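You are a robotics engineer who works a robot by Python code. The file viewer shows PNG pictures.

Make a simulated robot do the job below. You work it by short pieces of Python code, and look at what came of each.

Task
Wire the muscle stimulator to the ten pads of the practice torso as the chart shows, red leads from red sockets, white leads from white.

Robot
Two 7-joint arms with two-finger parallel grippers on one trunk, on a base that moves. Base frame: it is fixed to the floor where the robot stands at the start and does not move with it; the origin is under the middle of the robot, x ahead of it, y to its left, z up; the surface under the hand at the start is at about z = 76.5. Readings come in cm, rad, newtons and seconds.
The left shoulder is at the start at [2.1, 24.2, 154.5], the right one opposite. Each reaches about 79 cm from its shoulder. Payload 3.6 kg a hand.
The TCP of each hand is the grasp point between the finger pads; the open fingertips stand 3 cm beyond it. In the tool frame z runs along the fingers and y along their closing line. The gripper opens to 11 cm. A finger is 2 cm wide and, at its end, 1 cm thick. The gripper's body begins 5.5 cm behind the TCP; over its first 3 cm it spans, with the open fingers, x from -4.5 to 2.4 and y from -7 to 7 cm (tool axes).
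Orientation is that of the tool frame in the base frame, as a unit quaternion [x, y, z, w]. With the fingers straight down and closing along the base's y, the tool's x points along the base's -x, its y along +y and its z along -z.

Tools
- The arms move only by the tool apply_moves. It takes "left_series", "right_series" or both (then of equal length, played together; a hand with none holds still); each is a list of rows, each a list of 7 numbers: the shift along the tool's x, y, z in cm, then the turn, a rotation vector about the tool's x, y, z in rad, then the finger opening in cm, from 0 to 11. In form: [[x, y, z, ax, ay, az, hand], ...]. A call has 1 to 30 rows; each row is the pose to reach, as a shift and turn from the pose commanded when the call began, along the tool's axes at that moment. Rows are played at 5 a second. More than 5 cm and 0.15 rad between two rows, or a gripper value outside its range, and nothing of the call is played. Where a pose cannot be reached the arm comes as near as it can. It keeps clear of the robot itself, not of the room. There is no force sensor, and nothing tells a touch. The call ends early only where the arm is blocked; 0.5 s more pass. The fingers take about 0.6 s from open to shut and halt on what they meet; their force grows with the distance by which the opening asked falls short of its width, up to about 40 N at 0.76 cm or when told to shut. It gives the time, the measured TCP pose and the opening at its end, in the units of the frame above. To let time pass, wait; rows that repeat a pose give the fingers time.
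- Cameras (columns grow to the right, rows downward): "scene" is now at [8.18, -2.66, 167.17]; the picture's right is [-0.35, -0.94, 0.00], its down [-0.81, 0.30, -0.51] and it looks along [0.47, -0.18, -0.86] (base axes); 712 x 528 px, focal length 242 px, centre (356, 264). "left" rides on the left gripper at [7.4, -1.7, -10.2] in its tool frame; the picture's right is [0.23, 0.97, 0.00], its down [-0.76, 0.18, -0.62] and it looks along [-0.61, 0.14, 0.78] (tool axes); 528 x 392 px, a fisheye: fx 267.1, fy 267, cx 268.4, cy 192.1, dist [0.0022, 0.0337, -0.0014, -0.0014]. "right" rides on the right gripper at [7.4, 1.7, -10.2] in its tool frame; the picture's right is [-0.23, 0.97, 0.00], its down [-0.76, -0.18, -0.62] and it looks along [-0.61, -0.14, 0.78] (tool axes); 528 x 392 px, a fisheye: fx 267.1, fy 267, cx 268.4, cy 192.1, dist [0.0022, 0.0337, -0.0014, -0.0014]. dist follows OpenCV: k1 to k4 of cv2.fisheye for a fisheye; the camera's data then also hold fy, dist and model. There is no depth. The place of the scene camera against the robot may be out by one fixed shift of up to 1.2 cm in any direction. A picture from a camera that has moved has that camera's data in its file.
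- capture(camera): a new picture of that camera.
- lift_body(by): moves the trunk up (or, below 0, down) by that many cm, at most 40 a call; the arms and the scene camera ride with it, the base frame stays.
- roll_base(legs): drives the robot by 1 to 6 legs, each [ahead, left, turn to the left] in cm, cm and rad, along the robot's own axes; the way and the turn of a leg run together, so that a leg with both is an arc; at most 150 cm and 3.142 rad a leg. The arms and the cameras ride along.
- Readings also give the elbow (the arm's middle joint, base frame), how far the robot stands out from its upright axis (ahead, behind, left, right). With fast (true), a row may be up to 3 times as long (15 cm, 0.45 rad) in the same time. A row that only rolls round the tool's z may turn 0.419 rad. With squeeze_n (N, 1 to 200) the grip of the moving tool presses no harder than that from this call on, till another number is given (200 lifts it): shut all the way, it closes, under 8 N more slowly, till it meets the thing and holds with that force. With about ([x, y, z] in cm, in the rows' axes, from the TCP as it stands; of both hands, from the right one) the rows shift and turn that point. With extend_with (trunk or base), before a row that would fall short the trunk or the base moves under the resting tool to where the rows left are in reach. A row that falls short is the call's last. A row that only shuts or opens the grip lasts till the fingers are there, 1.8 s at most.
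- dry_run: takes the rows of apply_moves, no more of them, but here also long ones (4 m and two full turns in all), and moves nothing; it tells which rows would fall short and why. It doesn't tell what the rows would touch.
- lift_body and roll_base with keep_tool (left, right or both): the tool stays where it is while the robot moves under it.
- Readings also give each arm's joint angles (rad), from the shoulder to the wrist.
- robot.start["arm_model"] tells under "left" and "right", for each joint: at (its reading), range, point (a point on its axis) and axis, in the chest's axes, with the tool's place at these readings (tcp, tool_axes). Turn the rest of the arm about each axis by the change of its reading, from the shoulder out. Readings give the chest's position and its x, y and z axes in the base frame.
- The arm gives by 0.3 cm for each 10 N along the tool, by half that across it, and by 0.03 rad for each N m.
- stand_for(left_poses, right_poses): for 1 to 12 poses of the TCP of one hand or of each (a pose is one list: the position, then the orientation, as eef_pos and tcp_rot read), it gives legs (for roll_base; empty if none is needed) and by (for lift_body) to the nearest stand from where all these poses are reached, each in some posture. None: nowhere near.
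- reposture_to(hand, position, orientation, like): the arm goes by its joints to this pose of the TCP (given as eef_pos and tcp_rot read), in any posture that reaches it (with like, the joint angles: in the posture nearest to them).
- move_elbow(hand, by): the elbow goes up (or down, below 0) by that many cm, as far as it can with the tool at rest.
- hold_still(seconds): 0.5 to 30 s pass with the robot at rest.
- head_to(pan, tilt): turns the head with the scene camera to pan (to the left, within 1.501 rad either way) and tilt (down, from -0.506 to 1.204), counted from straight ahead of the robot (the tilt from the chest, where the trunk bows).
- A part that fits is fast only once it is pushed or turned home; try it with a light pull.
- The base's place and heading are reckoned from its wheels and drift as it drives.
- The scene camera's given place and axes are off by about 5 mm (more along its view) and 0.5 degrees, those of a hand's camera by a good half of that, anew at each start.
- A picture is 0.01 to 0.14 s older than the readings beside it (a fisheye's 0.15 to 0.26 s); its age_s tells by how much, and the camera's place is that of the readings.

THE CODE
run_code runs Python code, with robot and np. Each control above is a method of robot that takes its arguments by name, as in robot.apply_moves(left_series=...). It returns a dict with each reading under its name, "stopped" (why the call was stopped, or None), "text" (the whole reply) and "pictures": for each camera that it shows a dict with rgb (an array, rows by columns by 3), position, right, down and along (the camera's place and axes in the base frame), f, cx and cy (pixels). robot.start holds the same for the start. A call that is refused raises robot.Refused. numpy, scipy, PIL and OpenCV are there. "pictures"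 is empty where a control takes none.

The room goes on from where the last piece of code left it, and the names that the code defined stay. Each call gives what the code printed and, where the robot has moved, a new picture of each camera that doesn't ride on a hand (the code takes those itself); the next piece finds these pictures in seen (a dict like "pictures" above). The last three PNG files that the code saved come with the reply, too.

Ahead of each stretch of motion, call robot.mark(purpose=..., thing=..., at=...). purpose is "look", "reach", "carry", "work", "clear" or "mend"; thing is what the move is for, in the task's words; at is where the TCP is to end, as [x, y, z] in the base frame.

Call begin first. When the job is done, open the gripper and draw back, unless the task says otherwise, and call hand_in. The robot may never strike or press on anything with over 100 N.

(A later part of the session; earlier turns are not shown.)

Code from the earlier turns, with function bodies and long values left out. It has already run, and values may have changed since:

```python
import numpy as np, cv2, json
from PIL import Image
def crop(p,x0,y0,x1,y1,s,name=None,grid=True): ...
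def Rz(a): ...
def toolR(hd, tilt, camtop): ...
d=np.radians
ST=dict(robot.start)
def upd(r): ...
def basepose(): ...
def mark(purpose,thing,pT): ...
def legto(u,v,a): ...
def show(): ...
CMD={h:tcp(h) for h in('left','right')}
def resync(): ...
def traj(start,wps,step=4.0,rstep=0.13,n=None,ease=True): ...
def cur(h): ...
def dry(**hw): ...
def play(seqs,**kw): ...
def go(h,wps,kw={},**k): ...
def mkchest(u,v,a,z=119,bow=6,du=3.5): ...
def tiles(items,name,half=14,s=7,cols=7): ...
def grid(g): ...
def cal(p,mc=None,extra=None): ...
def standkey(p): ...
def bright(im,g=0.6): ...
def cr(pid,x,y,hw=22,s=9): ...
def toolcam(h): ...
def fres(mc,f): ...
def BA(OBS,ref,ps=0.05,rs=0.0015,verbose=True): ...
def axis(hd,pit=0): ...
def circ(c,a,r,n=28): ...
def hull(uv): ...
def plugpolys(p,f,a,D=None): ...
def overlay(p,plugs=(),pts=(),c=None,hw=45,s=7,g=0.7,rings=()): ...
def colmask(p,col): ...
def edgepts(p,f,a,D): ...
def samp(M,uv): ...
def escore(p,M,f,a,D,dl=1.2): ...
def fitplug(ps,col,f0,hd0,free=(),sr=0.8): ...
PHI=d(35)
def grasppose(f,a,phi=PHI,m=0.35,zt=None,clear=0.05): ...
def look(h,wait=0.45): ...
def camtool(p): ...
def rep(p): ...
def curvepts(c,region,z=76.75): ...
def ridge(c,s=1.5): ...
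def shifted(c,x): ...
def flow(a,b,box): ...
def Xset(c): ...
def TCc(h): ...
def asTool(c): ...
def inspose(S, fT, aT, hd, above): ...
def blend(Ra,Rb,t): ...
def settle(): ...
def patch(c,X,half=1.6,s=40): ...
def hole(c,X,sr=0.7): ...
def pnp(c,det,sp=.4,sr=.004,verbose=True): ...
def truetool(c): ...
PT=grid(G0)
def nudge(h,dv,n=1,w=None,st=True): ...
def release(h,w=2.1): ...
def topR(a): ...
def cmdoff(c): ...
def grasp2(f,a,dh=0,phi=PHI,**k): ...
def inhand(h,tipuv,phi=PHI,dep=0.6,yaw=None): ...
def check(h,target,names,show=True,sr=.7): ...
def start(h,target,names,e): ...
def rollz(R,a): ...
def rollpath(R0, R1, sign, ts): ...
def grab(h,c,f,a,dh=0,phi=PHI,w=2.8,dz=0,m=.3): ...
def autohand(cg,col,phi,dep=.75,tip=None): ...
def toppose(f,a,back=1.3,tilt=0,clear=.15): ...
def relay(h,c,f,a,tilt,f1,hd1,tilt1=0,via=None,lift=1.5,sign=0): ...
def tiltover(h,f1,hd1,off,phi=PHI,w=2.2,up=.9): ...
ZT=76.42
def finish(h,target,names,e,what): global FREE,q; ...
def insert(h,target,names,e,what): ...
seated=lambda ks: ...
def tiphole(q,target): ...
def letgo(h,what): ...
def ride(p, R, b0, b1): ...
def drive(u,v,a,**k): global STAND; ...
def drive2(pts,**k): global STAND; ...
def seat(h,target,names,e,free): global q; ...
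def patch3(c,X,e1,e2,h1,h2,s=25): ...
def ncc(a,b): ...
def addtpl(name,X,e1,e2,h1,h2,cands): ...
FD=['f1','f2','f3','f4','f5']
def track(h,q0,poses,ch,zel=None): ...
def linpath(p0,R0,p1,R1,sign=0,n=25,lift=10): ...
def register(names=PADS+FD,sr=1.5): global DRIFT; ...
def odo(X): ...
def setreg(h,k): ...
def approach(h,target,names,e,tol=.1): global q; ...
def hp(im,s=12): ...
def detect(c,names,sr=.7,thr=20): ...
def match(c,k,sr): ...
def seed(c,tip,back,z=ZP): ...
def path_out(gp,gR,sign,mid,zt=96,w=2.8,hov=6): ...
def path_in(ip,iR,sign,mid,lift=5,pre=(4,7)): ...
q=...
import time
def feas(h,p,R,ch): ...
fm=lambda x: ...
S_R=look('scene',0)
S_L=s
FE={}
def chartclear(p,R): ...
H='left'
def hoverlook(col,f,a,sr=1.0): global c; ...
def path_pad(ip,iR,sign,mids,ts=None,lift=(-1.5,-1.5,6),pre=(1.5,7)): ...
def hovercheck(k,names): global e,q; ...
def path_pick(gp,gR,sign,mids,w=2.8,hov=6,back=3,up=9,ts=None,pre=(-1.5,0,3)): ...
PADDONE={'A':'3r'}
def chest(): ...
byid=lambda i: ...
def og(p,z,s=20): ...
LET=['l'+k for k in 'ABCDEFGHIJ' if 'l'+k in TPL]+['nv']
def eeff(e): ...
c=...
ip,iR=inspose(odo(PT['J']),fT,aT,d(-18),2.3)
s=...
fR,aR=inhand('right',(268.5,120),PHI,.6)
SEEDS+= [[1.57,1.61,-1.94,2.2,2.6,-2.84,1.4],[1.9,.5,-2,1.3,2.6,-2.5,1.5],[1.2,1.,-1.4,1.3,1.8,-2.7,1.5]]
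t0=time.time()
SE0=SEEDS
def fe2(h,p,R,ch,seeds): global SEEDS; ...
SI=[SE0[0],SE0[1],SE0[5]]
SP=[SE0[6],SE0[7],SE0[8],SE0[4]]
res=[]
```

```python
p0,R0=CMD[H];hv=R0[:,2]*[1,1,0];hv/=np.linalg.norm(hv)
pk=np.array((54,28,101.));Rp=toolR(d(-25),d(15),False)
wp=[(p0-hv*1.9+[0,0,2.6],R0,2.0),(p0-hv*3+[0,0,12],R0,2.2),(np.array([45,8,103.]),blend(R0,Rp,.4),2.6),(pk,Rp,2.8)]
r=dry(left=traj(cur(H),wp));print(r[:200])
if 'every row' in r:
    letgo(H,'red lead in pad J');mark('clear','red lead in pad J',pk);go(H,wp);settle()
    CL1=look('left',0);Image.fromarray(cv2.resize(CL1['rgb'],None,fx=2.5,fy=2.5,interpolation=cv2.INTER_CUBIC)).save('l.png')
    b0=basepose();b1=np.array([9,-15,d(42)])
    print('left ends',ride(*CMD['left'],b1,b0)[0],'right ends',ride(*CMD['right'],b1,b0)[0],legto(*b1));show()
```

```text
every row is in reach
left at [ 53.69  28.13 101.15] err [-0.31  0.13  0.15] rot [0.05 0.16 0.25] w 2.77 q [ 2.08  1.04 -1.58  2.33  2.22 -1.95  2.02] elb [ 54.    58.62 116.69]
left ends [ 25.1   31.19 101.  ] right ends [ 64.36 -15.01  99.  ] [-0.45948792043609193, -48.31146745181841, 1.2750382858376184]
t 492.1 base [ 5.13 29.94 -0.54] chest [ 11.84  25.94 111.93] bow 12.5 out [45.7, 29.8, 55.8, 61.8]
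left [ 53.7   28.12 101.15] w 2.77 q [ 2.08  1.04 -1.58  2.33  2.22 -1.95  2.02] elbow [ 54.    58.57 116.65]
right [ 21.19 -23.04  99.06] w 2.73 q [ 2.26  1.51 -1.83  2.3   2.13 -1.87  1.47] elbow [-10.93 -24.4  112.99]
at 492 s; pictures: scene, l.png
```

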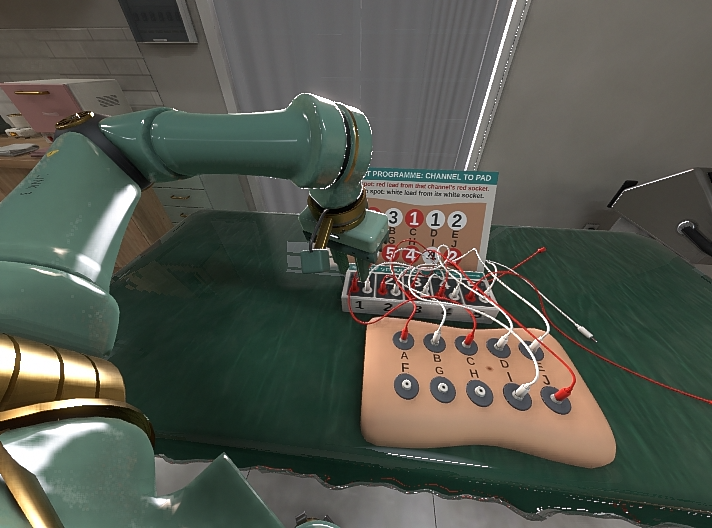

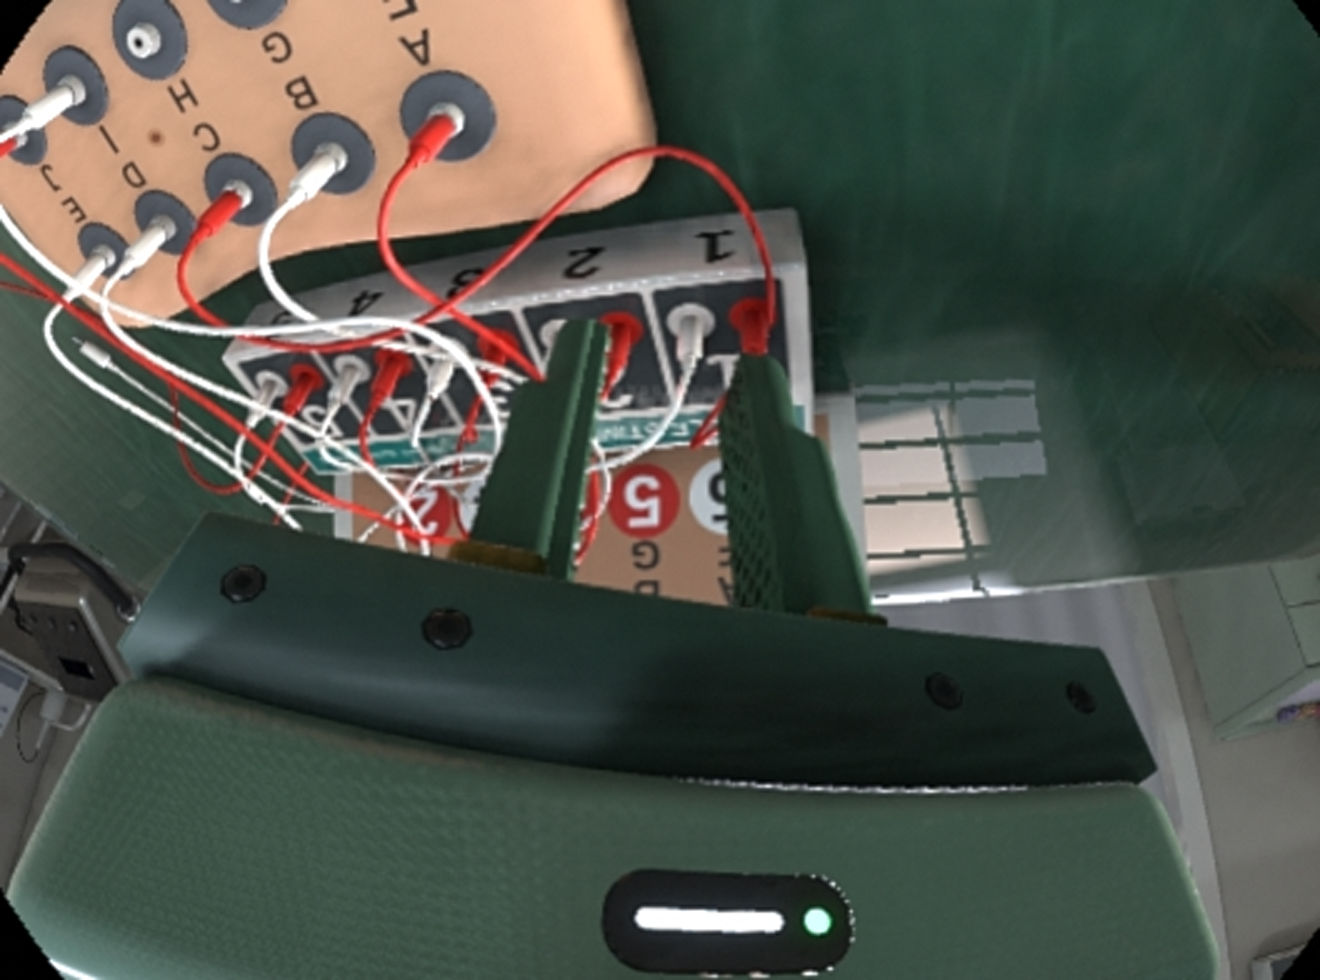

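```python
S_L2=look('scene',0)
mark('reach','free plug of the red lead from socket 5',np.array([64,-15,106]))
upd(robot.lift_body(by=7.2));resync()
drive(9,-15,d(42));upd(robot.head_to(pan=-0.9,tilt=0.8));settle()
s=register(list('FGH'),sr=2.5);show()
Image.fromarray(s['rgb']).resize((1424,1056),Image.LANCZOS).save('s.png')
```

```text
drift [ 0.47 -0.84] -1.85 {'F': 0.0, 'G': 0.0, 'H': 0.0}
t 500.2 base [  8.83 -15.03   0.71] chest [ 12.66 -11.71 119.06] bow 8.3 out [45.9, 31.1, 55.3, 61.5]
left [ 26.4   30.66 108.22] w 2.77 q [ 2.05  1.   -1.67  2.22  2.17 -1.87  1.92] elbow [ -3.46  38.6  124.96]
right [ 64.17 -16.65 106.3 ] w 2.73 q [ 1.53  1.43 -1.16  2.21  2.12 -1.95  1.48] elbow [ 55.33 -47.6  118.69]
at 500 s; pictures: scene, s.png
```

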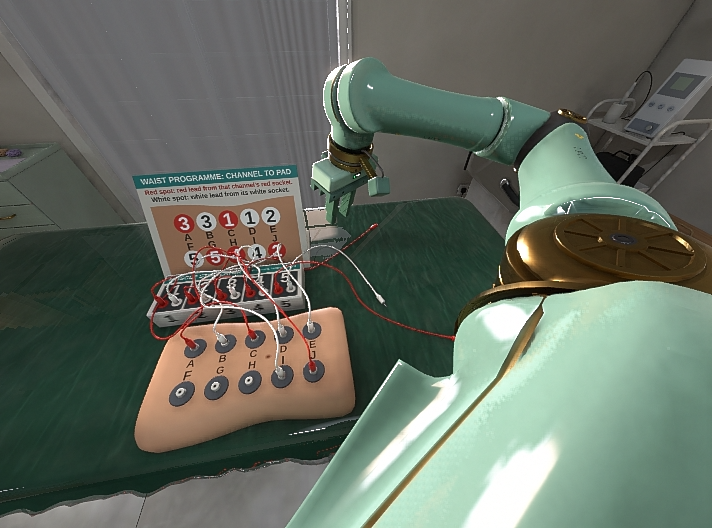

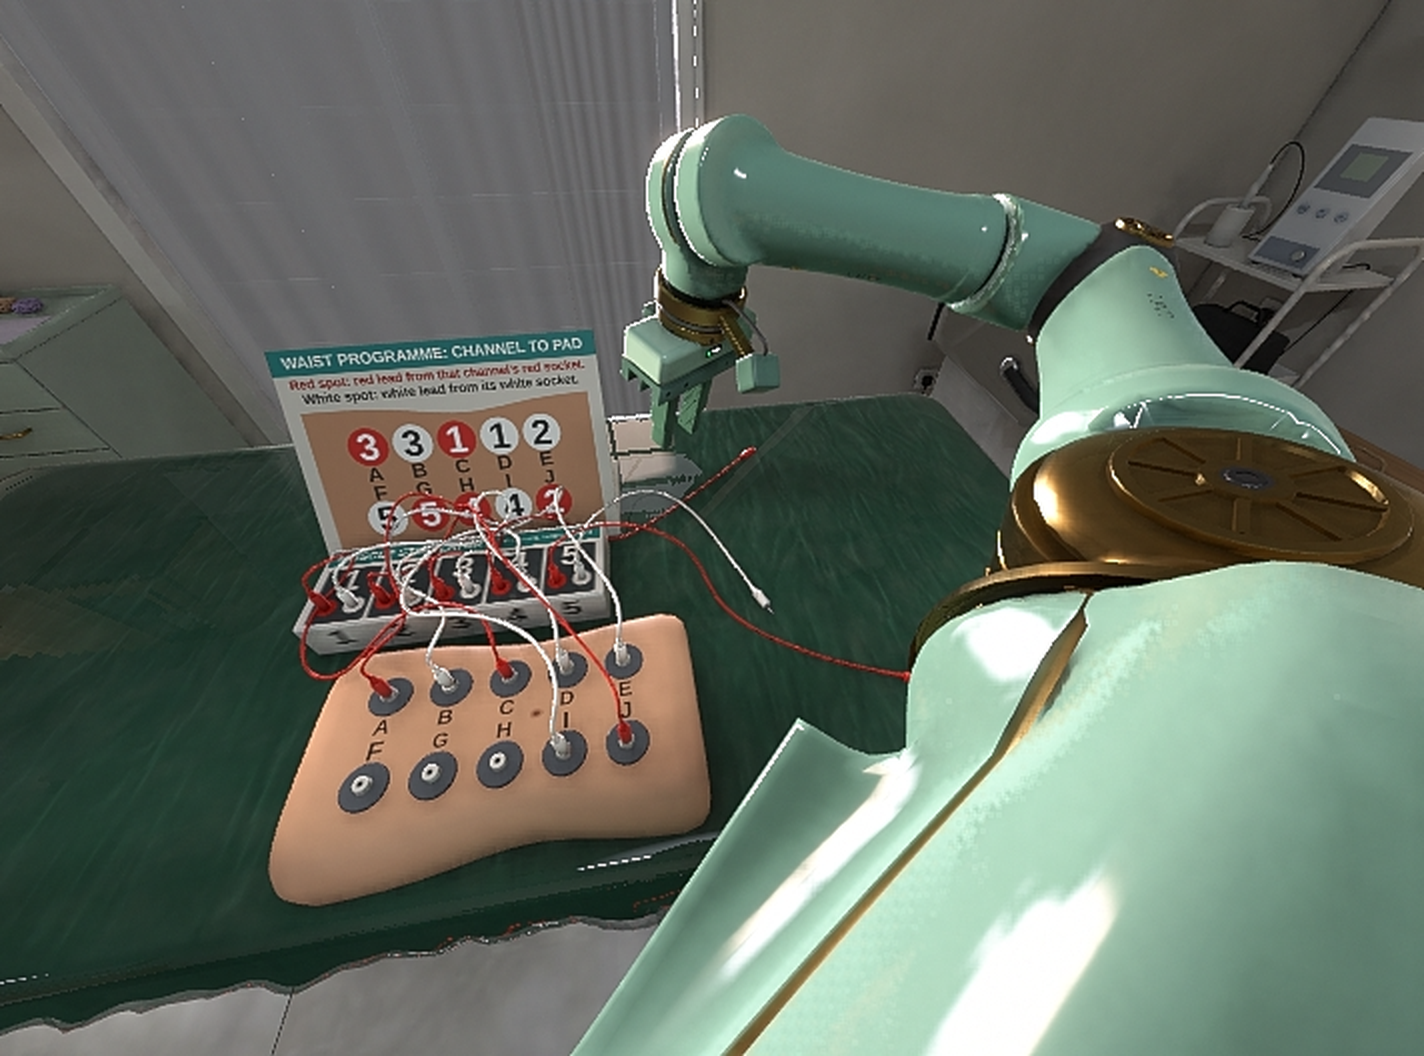

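```python
def reodo(f,a,D0):
    cc=np.array([55,10,0.]);X=(f-cc-[D0[0],D0[1],0])@Rz(D0[2])+cc;return odo(X),Rz(DRIFT[2]-D0[2])@a
DR_=np.array([-.11,-.88,d(-1.33)]);FE2={k:reodo(*FE[k],DR_) for k in('5r','5w','4r')};print(FE2)
fitplug([s],'w',FE2['5w'][0],d(-159));fitplug([s],'r',FE2['4r'][0],d(-55))
H='right';f,a=FE2['5r']
for dh in (8,15):
  gp,gR=grasp2(f,a,d(dh));p0,R0=CMD[H]
  for ts in([.4,.9],[.25,.8]):
    Rs,ro=rollpath(R0,gR,0,ts)
    wp=[(np.array([58,-28,98.]),Rs[0],2.8),(gp+[2,1.5,9],Rs[1],2.8),(gp+[0,0,6],gR,2.8)]
    seq=traj(cur(H),wp+[(gp,gR,2.8)]);print(dh,np.degrees(ro),len(seq),dry(right=seq)[:200])
```

```text
{'5r': (array([ 45.21, -43.02,  77.03]), array([-0.52, -0.85,  0.  ])), '5w': (array([ 60.12, -26.75,  77.03]), array([-0.94, -0.35,  0.  ])), '4r': (array([ 94.68, -33.94,  77.03]), array([ 0.58, -0.81,  0.  ]))}
plug [ 60.19 -26.78  77.03] hd -159.5 pit 0.0 score 0.96 {}
plug [ 94.73 -33.85  77.03] hd -54.1 pit 0.0 score 0.73 {}
8 -35.47565200414344 14 every row is in reach
8 -35.47565200414344 15 every row is in reach
15 -43.2960621623007 14 every row is in reach
15 -43.2960621623007 15 every row is in reach
at 500 s; pictures: scene
```

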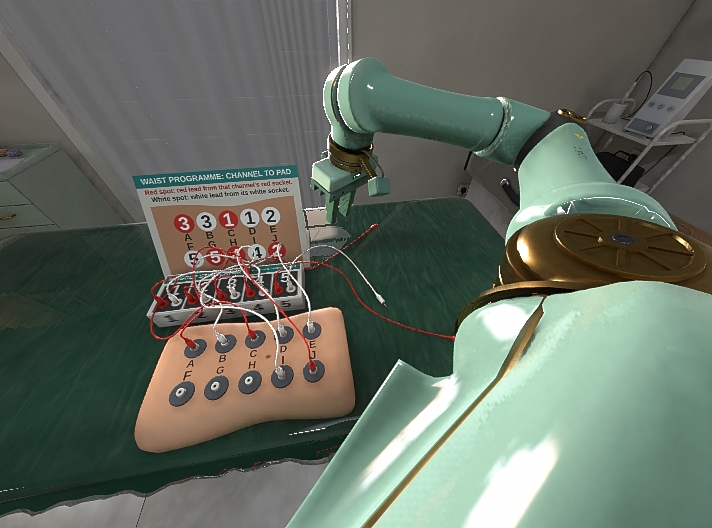

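```python
gp,gR=grasp2(f,a,d(8));Rs,ro=rollpath(R0,gR,0,[.4,.9])
wp=[(np.array([58,-28,98.]),Rs[0],2.8),(gp+[2,1.5,9],Rs[1],2.8),(gp+[0,0,6],gR,2.8)]
mark('reach','free plug of the red lead from socket 5',gp)
go(H,wp);f,a=hoverlook('r',f,a)
```

```text
right at [ 46.74 -40.05  84.94] err [ 0.01 -0.   -0.04] rot [ 0.03  0.13 -0.19] w 2.73 q [ 0.89  1.43 -1.62  2.2   2.2  -2.34  1.32] elb [ 53.01 -48.79 113.32]
plug [ 45.08 -43.    77.03] hd -121.0 pit 0.0 score 0.59 {}
at 503 s; pictures: scene, l.png
```

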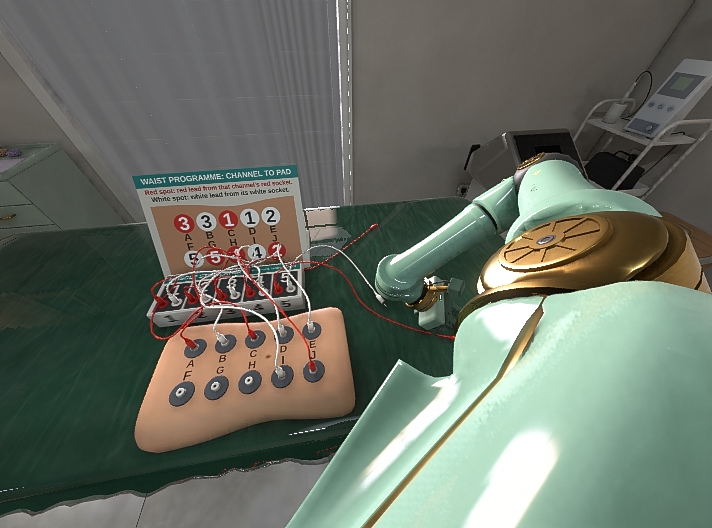

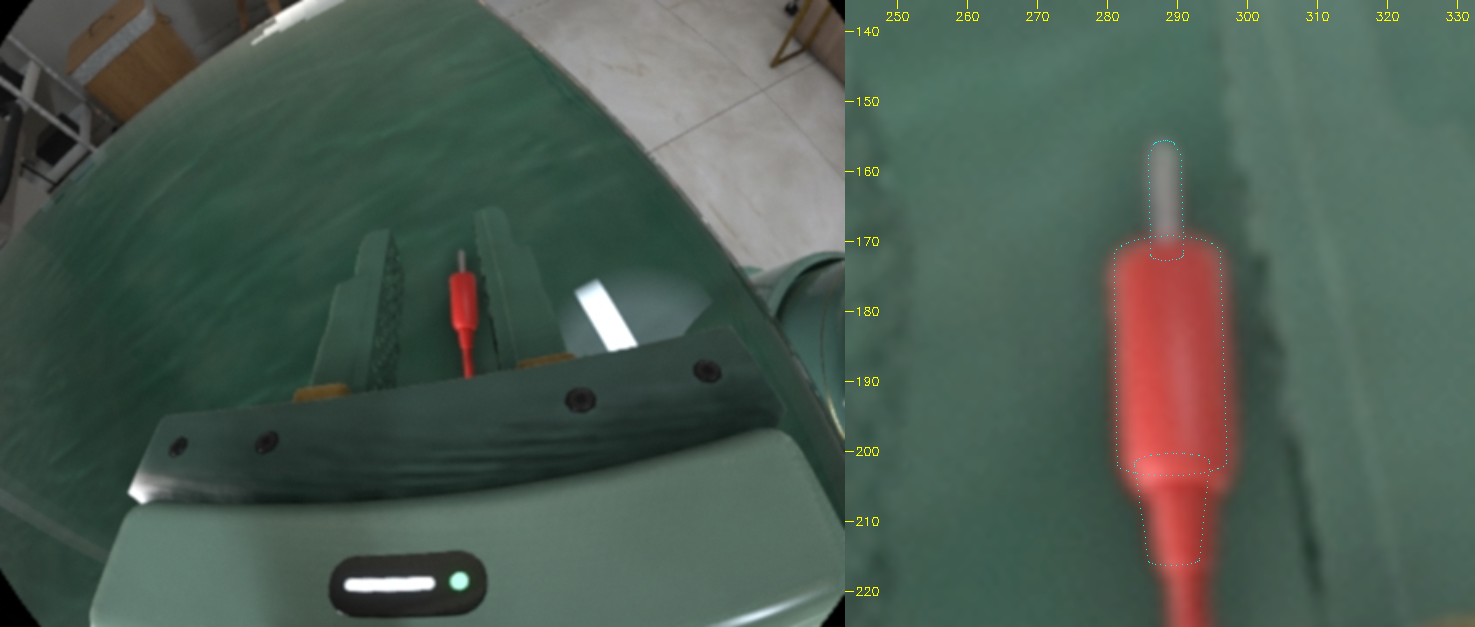

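```python
cg=grab(H,c,f,a,dh=d(7),dz=.15,m=.45)
fT,aT=autohand(cg,'r',PHI,dep=.6)
def tryp(k,hds,variants,lift,pre=(-1,7)):
    global ip,iR,wp,seq
    for hd in hds:
        ip,iR=inspose(odo(PT[k]),fT,aT,d(hd),2.3)
        for mids,ts in variants:
            wp,ro=path_pad(ip,iR,0,mids,ts=ts,lift=lift,pre=pre)
            seq=traj(cur(H),wp);r=dry(**{H:seq+[(ip-[0,0,4.6],iR,0)]});print(hd,round(np.degrees(ro)),len(seq),r[:170])
            if 'every row' in r:return True
    return False
ok=tryp('G',(28,38),[([(56,-27,96),(60,-13,108),(53,4,107)],[.02,.2,.45,.78,.97]),([(57,-27,95),(62,-13,106),(54,4,105)],[.0,.1,.35,.7,.95])],(1.5,2.5,6))
```

```text
dz [-0.   -0.07  0.17] w 1.04
corner [ 45.96 -41.77  76.49]
tip px [265.1 120.5] f [ 0.35 -0.13  3.78] a [ 0.57 -0.07  0.82]
28 51 23 every row is in reach
at 505 s; pictures: scene, r.png
```

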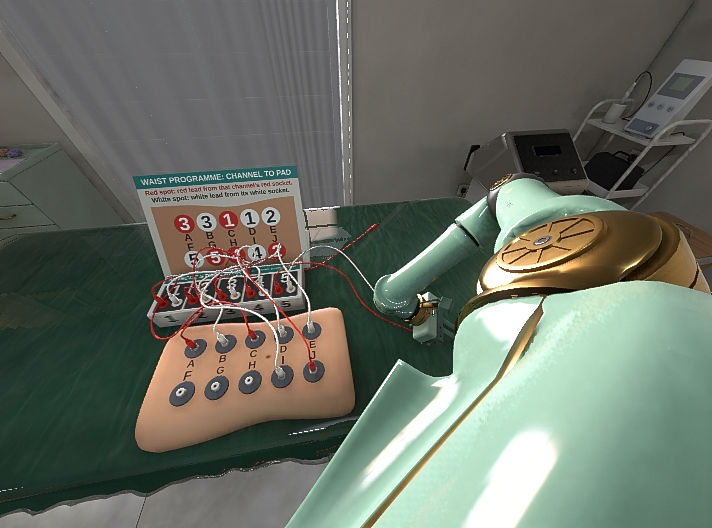

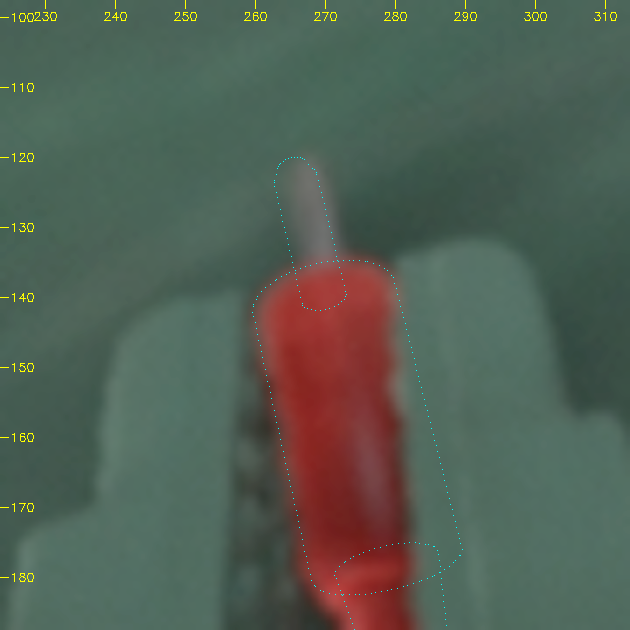

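```python
fT,aT=inhand(H,(267.5,119.5),PHI,.62)
ok=tryp('G',(28,38),[([(56,-27,96),(60,-13,108),(53,4,107)],[.02,.2,.45,.78,.97])],(1.5,2.5,6))
if ok:
    mark('carry','red lead from socket 5 to pad G',ip);setreg(H,'G')
    play({H:seq});hovercheck('G',list('FGH')+FD+LET)
    s=look('scene',0);Image.fromarray(crop(s,120,200,400,420,5)).save('s.png')
```

```text
28 51 23 every row is in reach
right at [41.88 10.54 90.36] err [-0.08 -0.05 -0.07] rot [-0.31  0.3   0.14] w 1.06 q [ 1.74  0.12 -2.03  2.04  1.45 -1.84  2.88] elb [ 54.01  -9.23 118.02]
pnp ['F', 'G', 'H', 'f5', 'lA', 'lB', 'lC', 'lD', 'lE', 'lF', 'lG', 'lH', 'lI', 'lJ', 'nv'] shift [0.21 0.16 0.02] [0.24 0.16 0.15] res [0.11 0.03 0.07 0.28 0.24 0.08 0.05 0.04 0.07 0.14 0.06 0.05 0.11 0.06 0.05]
tip-hole [-0.13 -0.    2.26] axis [-0.01 -0.   -1.  ]
at 511 s; pictures: scene, l.png, r.png, s.png
```

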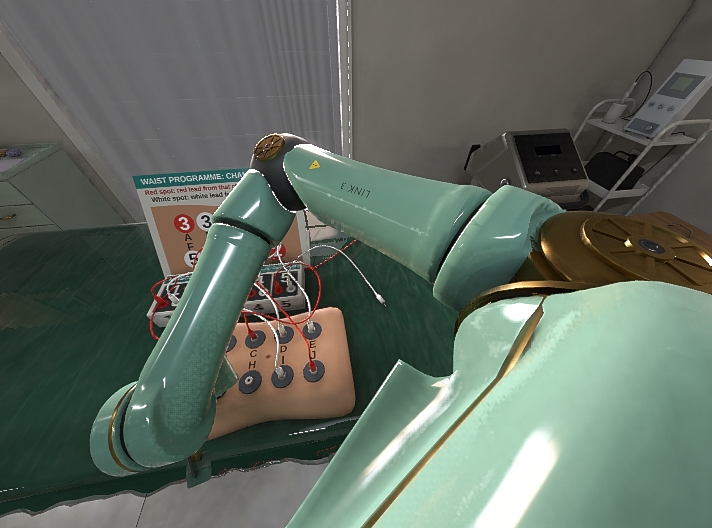

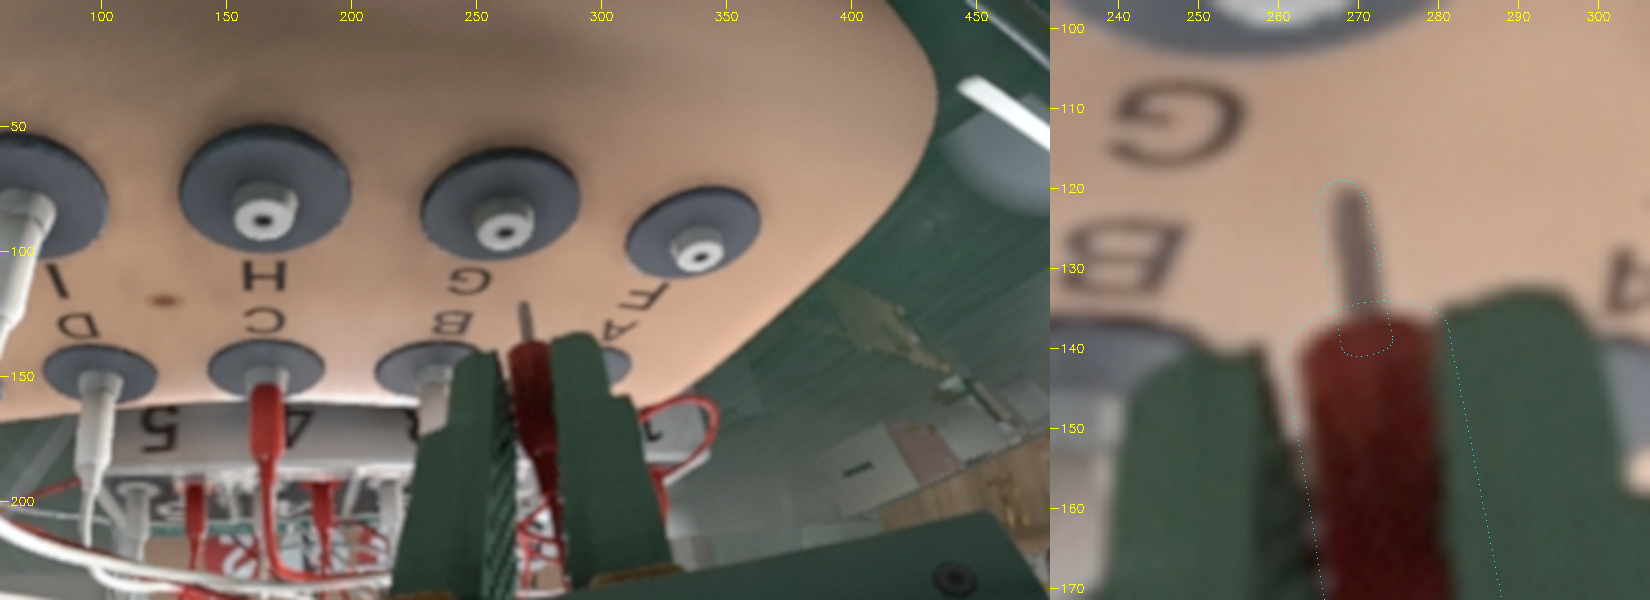

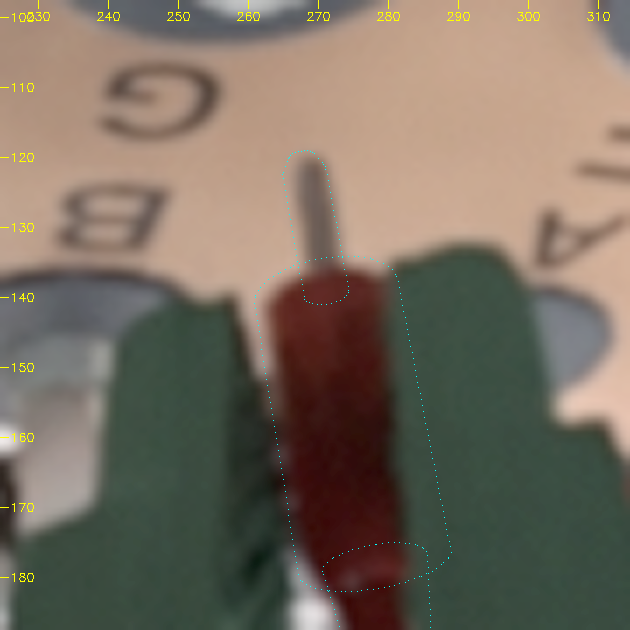

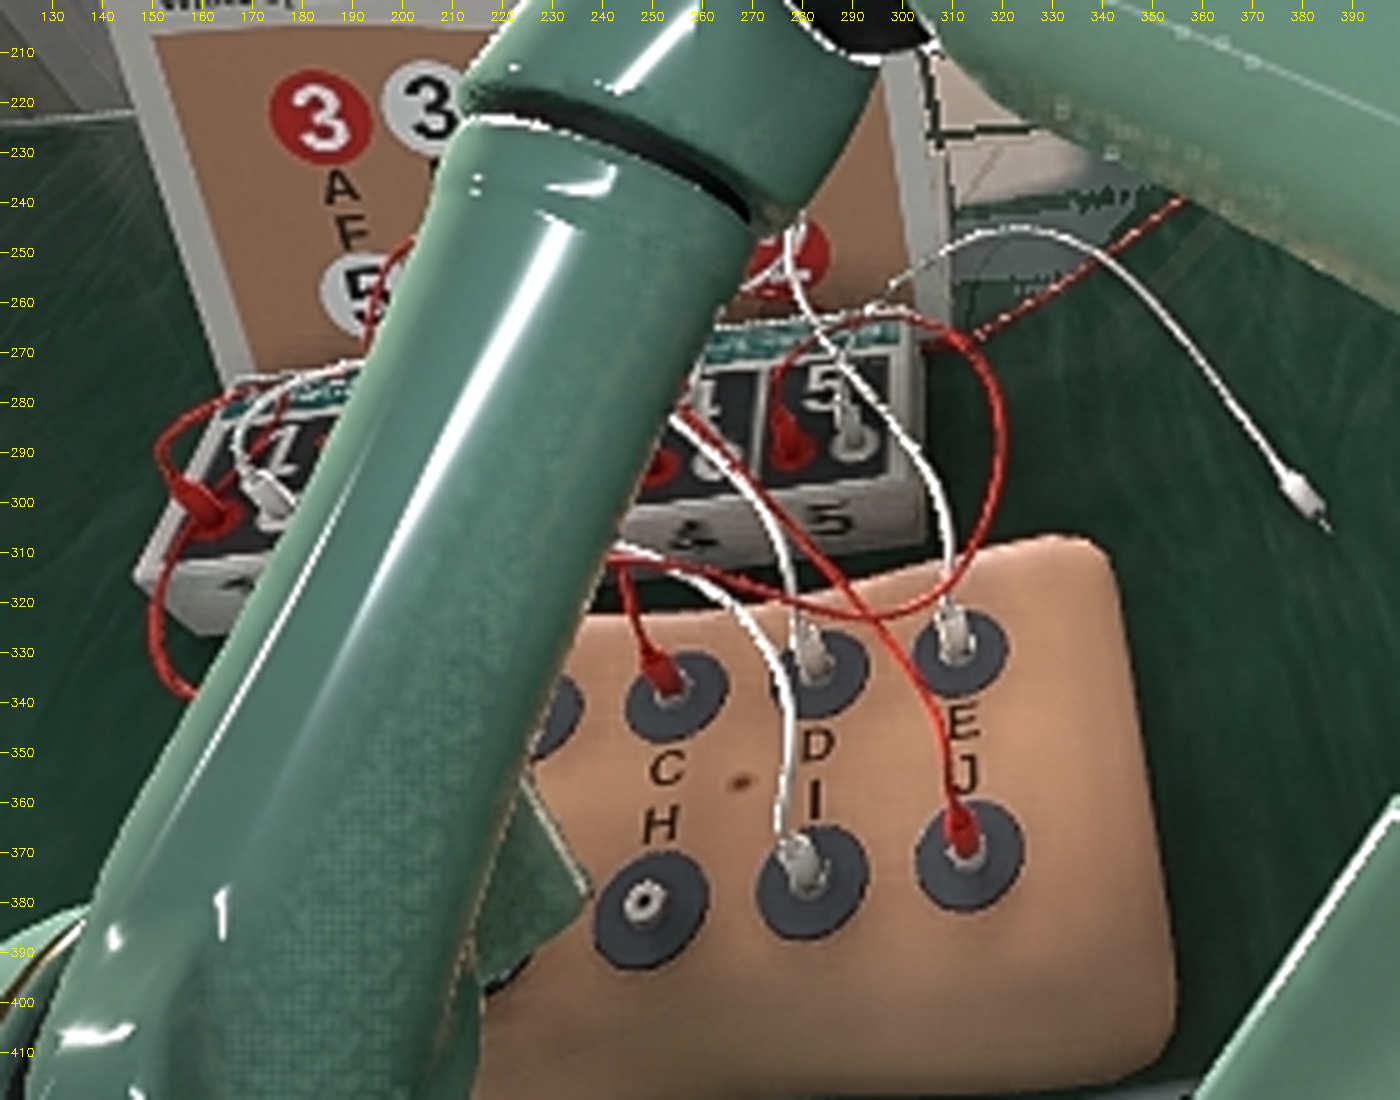

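```python
fT,aT=inhand(H,(268.5,119.8),PHI,.62);e=tiphole(q,'G');print(e)
e,ok=insert(H,'G',list('FH')+FD+LET,eeff(e),'red lead into pad G')
```

```text
[-0.16  0.05  2.3 ]
pnp ['F', 'H', 'lC', 'lD', 'lE', 'lF', 'lG', 'lH', 'lI', 'nv'] shift [-0.07  0.03  0.03] [0.11 0.04 0.17] res [0.13 0.09 0.09 0.07 0.18 0.18 0.06 0.13 0.22 0.06]
tip-hole [ 0.05 -0.06  0.4 ] axis [ 0.    0.01 -1.  ]
pnp ['F', 'H', 'lC', 'lD', 'lE', 'lF', 'lH', 'lI', 'nv'] shift [ 0.01 -0.03 -0.11] [0.17 0.07 0.06] res [0.17 0.09 0.04 0.04 0.14 0.22 0.14 0.25 0.12]
tip-hole [-0.07 -0.02 -0.65] axis [ 0.    0.01 -1.  ]
pnp ['F', 'H', 'lC', 'lD', 'lE', 'lF', 'lH', 'lI', 'nv'] shift [ 0.06 -0.08  0.09] [ 0.19  0.08 -0.04] res [0.13 0.29 0.1  0.12 0.23 0.16 0.32 0.36 0.14]
tip-hole [-0.04  0.01 -1.4 ] axis [ 0.02  0.01 -1.  ]
pressed: depth -1.42 give 0.79
pnp ['F', 'H', 'lC', 'lD', 'lE', 'lF', 'lH', 'lI', 'nv'] shift [-0.04  0.09  0.03] [0.07 0.1  0.01] res [0.13 0.37 0.08 0.12 0.27 0.17 0.26 0.34 0.07]
tip-hole [-0.06 -0.   -1.39] axis [ 0.  0. -1.]
pulled: depth -1.42 give -0.11
HOLDS
at 517 s; pictures: scene, l.png
```

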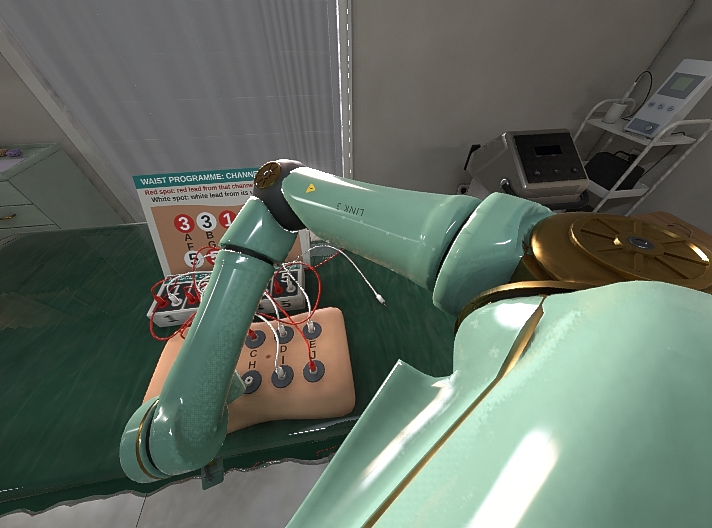

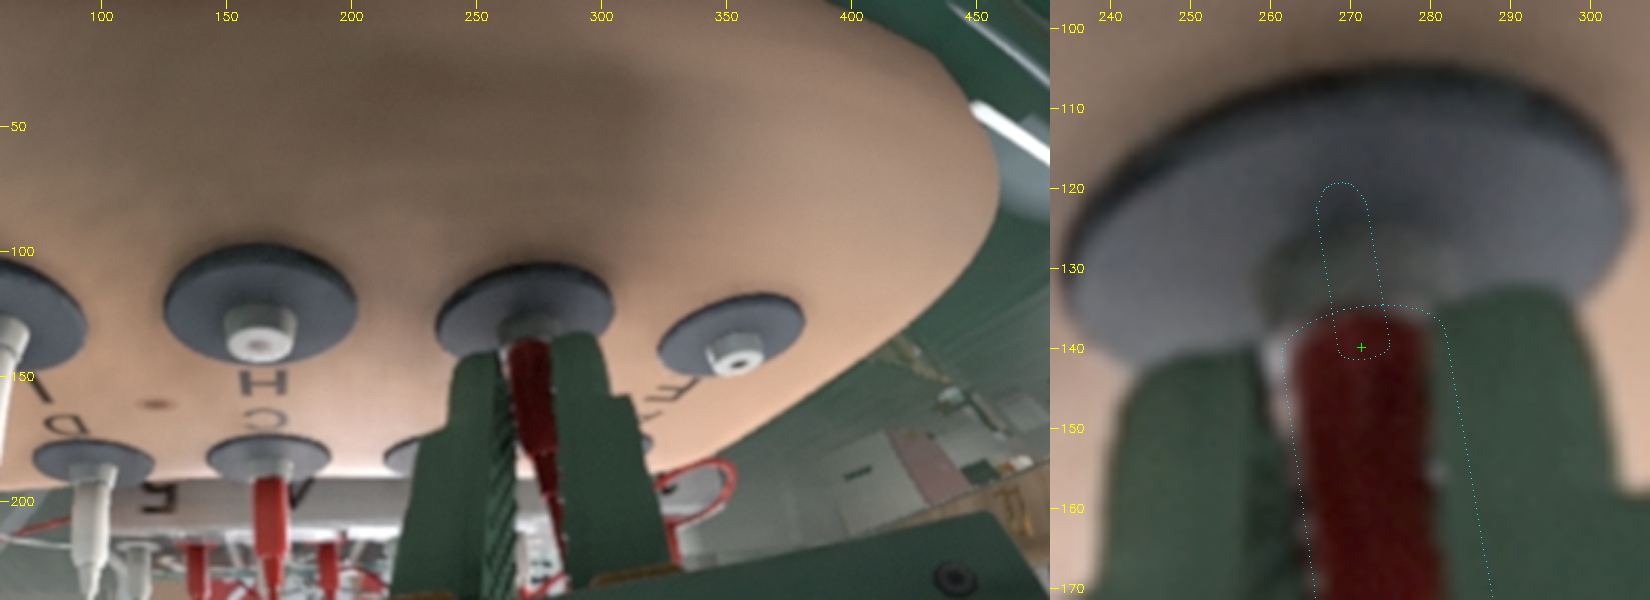

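```python
PADDONE['G']='5r';FP=[k for k in 'ABCDEFGHIJ' if k not in PADDONE]
def chartclear(p,R):
    w=p-R[:,2]*19;z=np.arange(76.5,104,.25);E=np.vstack([np.c_[78+.53*(z-76.5),np.full(len(z),v),z] for v in(35.5,14,-6.5)]);E=np.array([odo(x) for x in E]);return np.linalg.norm(E-w,axis=1).min().round(1),w
f,a=FE2['5w'];ok=False
for dh in (14,20,26):
  gp,gR=grasp2(f,a,d(dh))
  for mids,ts in(([(50,0,106),(60,-17,100)],[.02,.25,.65,.95]),([(52,0,105),(63,-17,98)],[.02,.15,.5,.9])):
    wp,ro=path_pick(gp,gR,0,mids,back=2,up=13,pre=(1,1,3),ts=ts)
    seq=traj(cur(H),wp+[(gp,gR,2.8)]);r=dry(right=seq);print(dh,np.degrees(ro).round(),len(seq),r[:170],min(chartclear(p,R)[0] for p,R,_ in seq))
```

```text
14 -9.0 21 every row is in reach 11.5
14 -9.0 23 every row is in reach 11.5
20 -17.0 21 every row is in reach 11.3
20 -17.0 23 every row is in reach 11.3
26 -25.0 21 every row is in reach 11.5
26 -25.0 23 every row is in reach 11.5
at 517 s; pictures: scene
```

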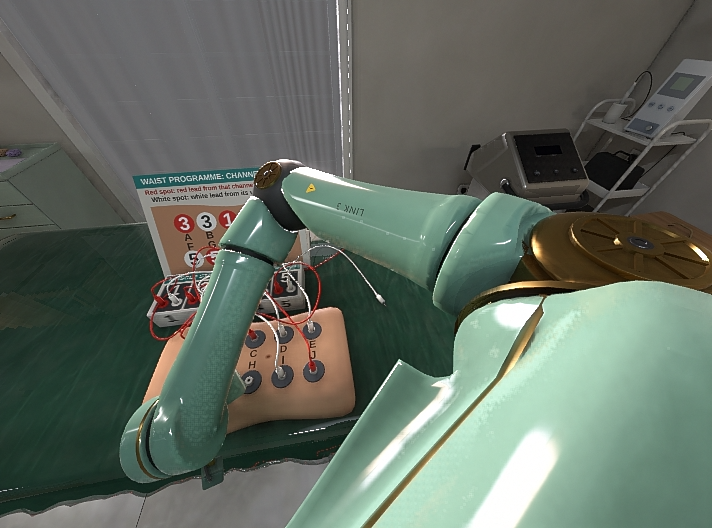

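```python
gp,gR=grasp2(f,a,d(12));mids,ts=[(50,0,106),(60,-17,100)],[.02,.25,.65,.95]
wp,ro=path_pick(gp,gR,0,mids,back=2,up=13,pre=(0,0,3),ts=ts)
r=dry(right=traj(cur(H),wp+[(gp,gR,2.8)]));print(r[:150])
if 'every row' in r:
    letgo(H,'red lead in pad G');mark('reach','free plug of the white lead from socket 5',gp)
    wp,ro=path_pick(gp,gR,0,mids,back=2,up=13,pre=(0,0,3),ts=ts)
    go(H,wp);f,a=hoverlook('w',f,a)
    s=look('scene',0);Image.fromarray(crop(s,120,180,420,420,5)).save('s.png')
```

```text
every row is in reach
right at [ 63.2  -25.58  84.98] err [ 0.11 -0.32 -0.  ] rot [-0.03 -0.09 -0.16] w 2.79 q [ 1.48  0.96 -2.    1.2   2.87 -2.35  1.2 ] elb [ 60.07 -34.6  112.6 ]
plug [ 59.93 -26.95  77.03] hd -159.1 pit 0.0 score 0.82 {}
at 522 s; pictures: scene, l.png, s.png
```

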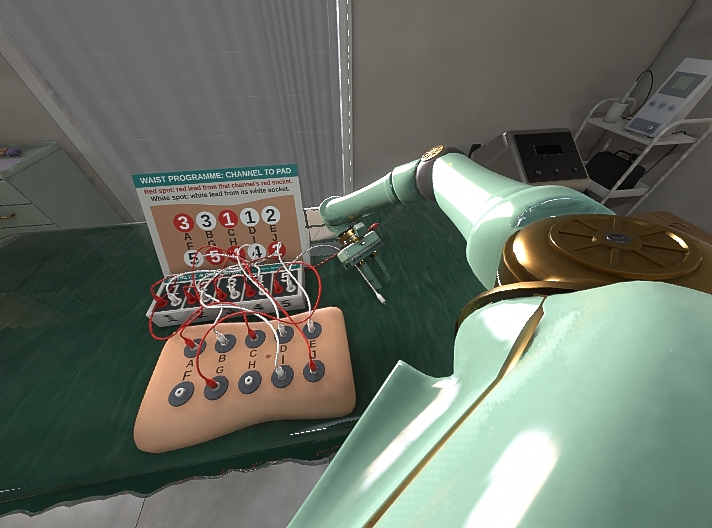

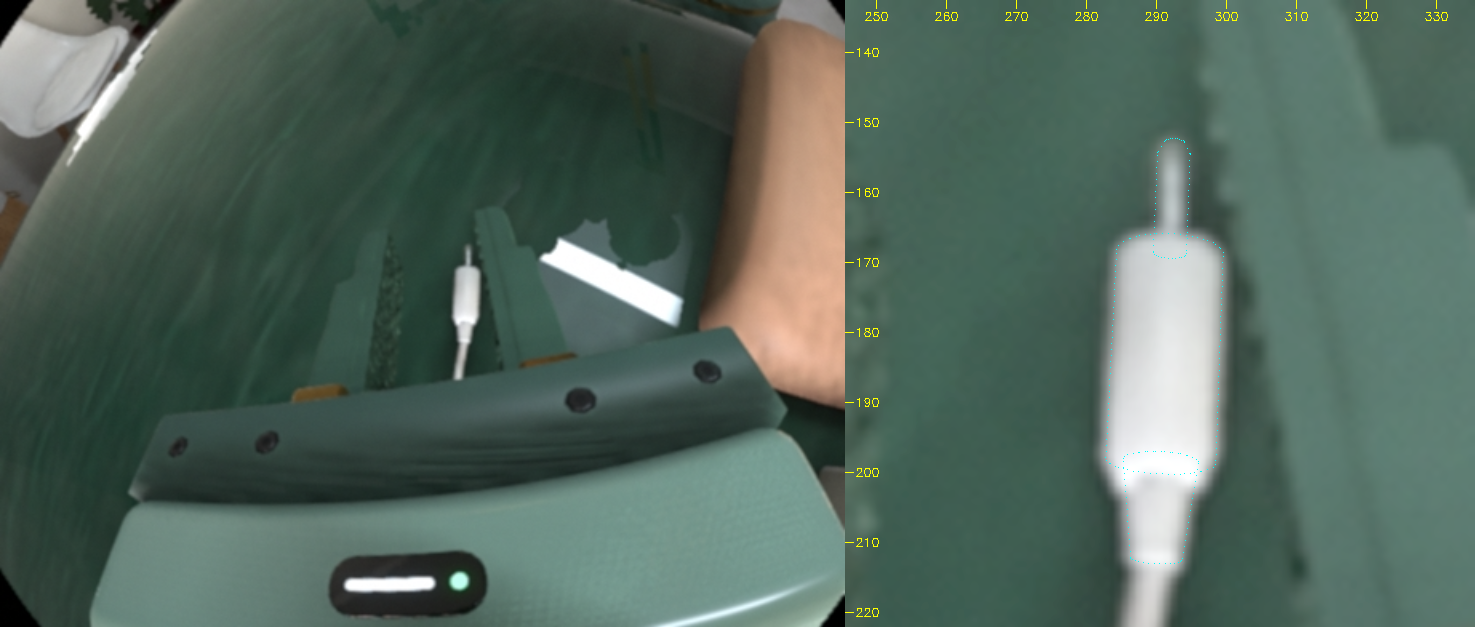

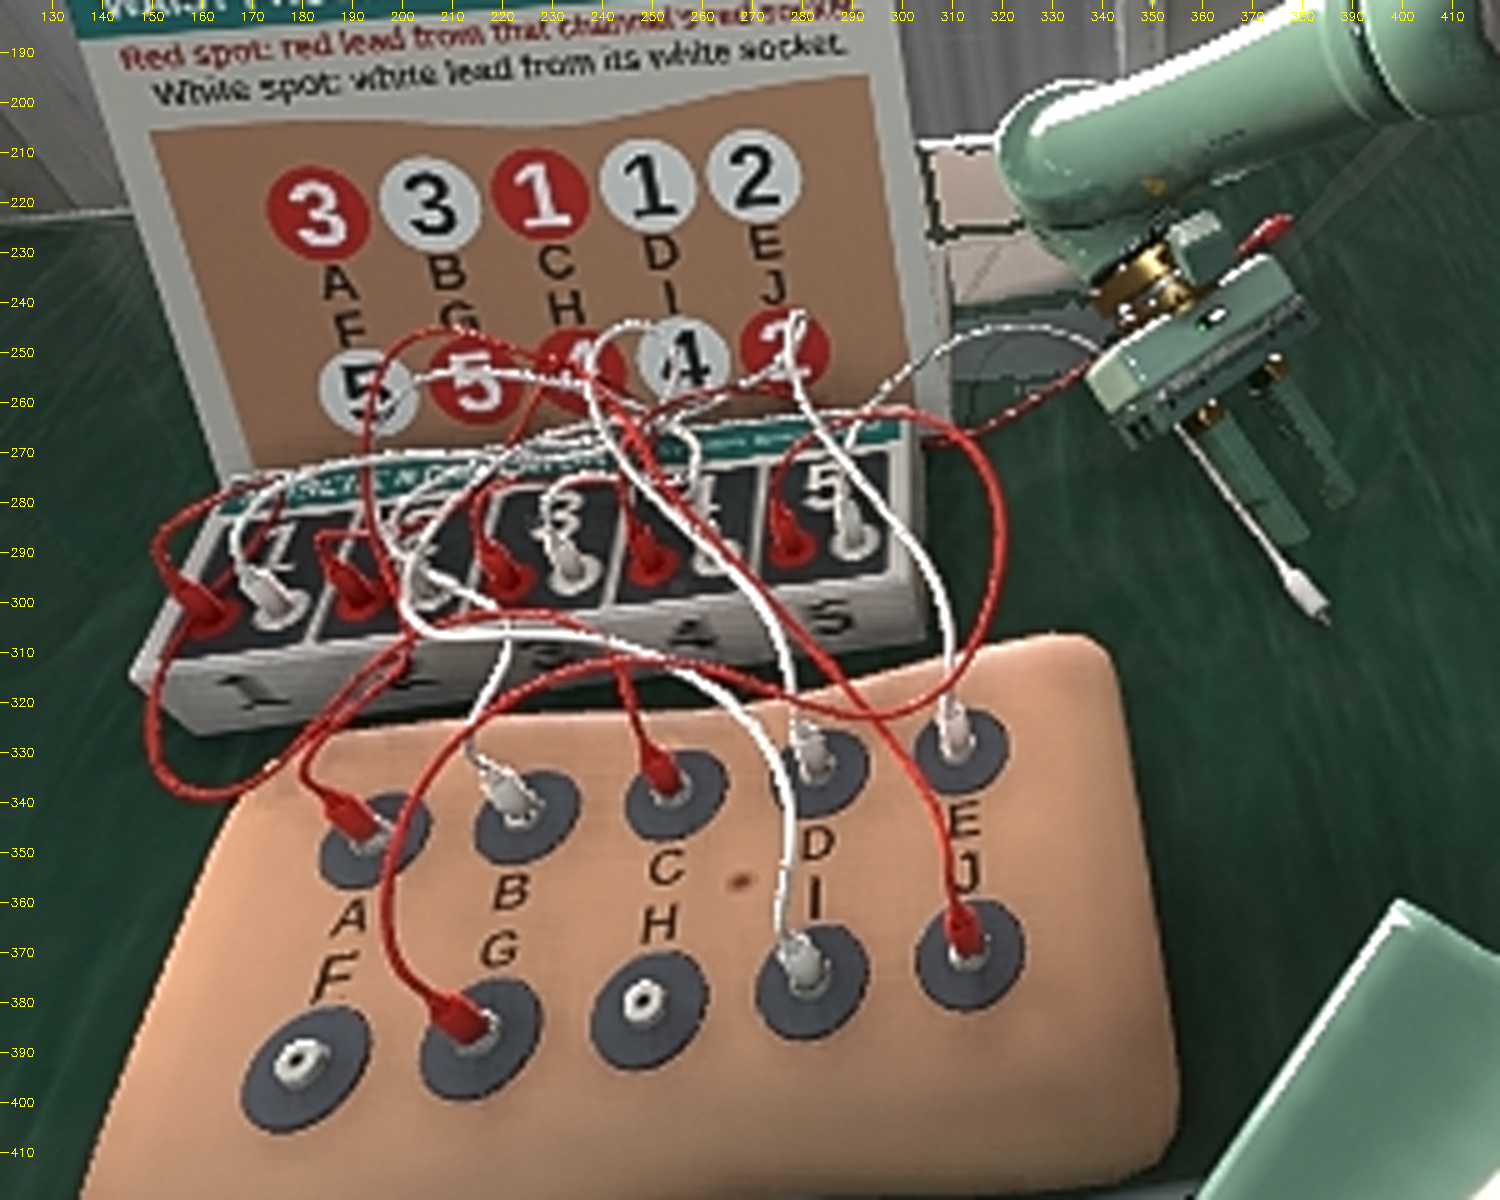

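```python
gp,gR=grasp2(f,a,d(13),zt=ZT+.15,clear=0,m=.4)
t,R=truetool(c);off=CMD[H][0]-t;gR2=CMD[H][1]@R.T@gR;p=gp+off
seq=traj(cur(H),[(p+[0,0,1.6],gR2,2.8),(p,gR2,2.8)],step=2.2);r=dry(right=seq);print(r[:100])
if 'every row' in r:
    play({H:seq});settle();c2=look(H,0);f1,a1=fitplug([c2],'w',f,np.arctan2(a[1],a[0]),sr=.8)
    t,R=truetool(c2);cor=t+R@[-1,0,2.94];print('corner',cor,'m',(f1-cor)@a1-1.147)
    Image.fromarray(overlay(c2,[(f1,a1)],hw=60,s=6)).save('l.png')
```

```text
every row is in reach
plug [ 59.94 -26.94  77.03] hd -159.6 pit 0.0 score 0.73 {}
corner [ 61.3  -26.3   76.45] m 0.3449484349035983
at 524 s; pictures: scene, l.png
```

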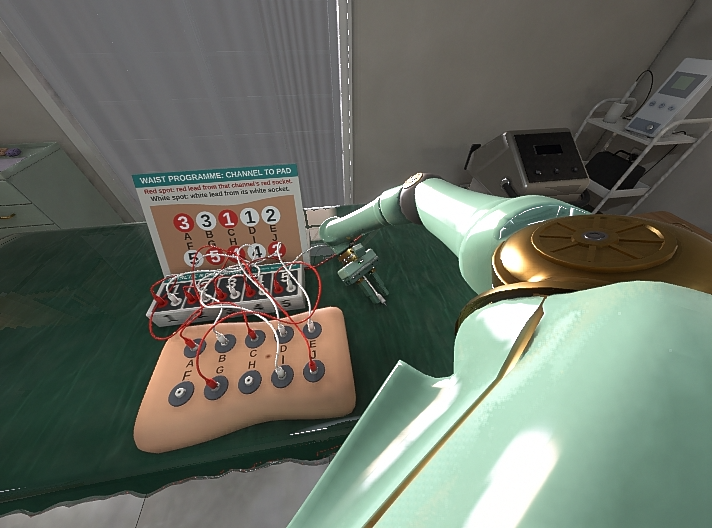

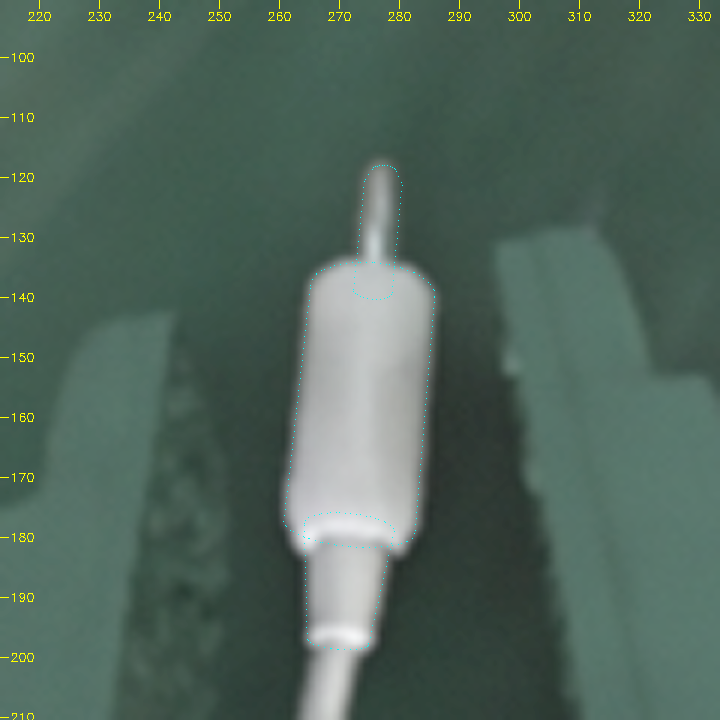

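```python
play({H:[(p,gR2,0)]});print('w',ST[H+'_width']);cg=look(H,0);t,R=truetool(cg);print('corner',t+R@[-1,0,2.94])
fT,aT=autohand(cg,'w',PHI,dep=.63)
VAR=[([(61,-19,98),(58,-6,108),(50,10,106)],[.02,.25,.52,.82,.98]),([(62,-19,97),(60,-6,106),(52,10,104)],[.0,.15,.4,.72,.95])]
ok=tryp('F',(22,32),VAR,(0,0,6))
```

```text
w 1.05
corner [ 61.2  -26.24  76.68]
tip px [266. 118.] f [ 0.45 -0.08  3.88] a [ 0.57 -0.04  0.82]
22 16 21 every row is in reach
at 525 s; pictures: scene, r.png
```

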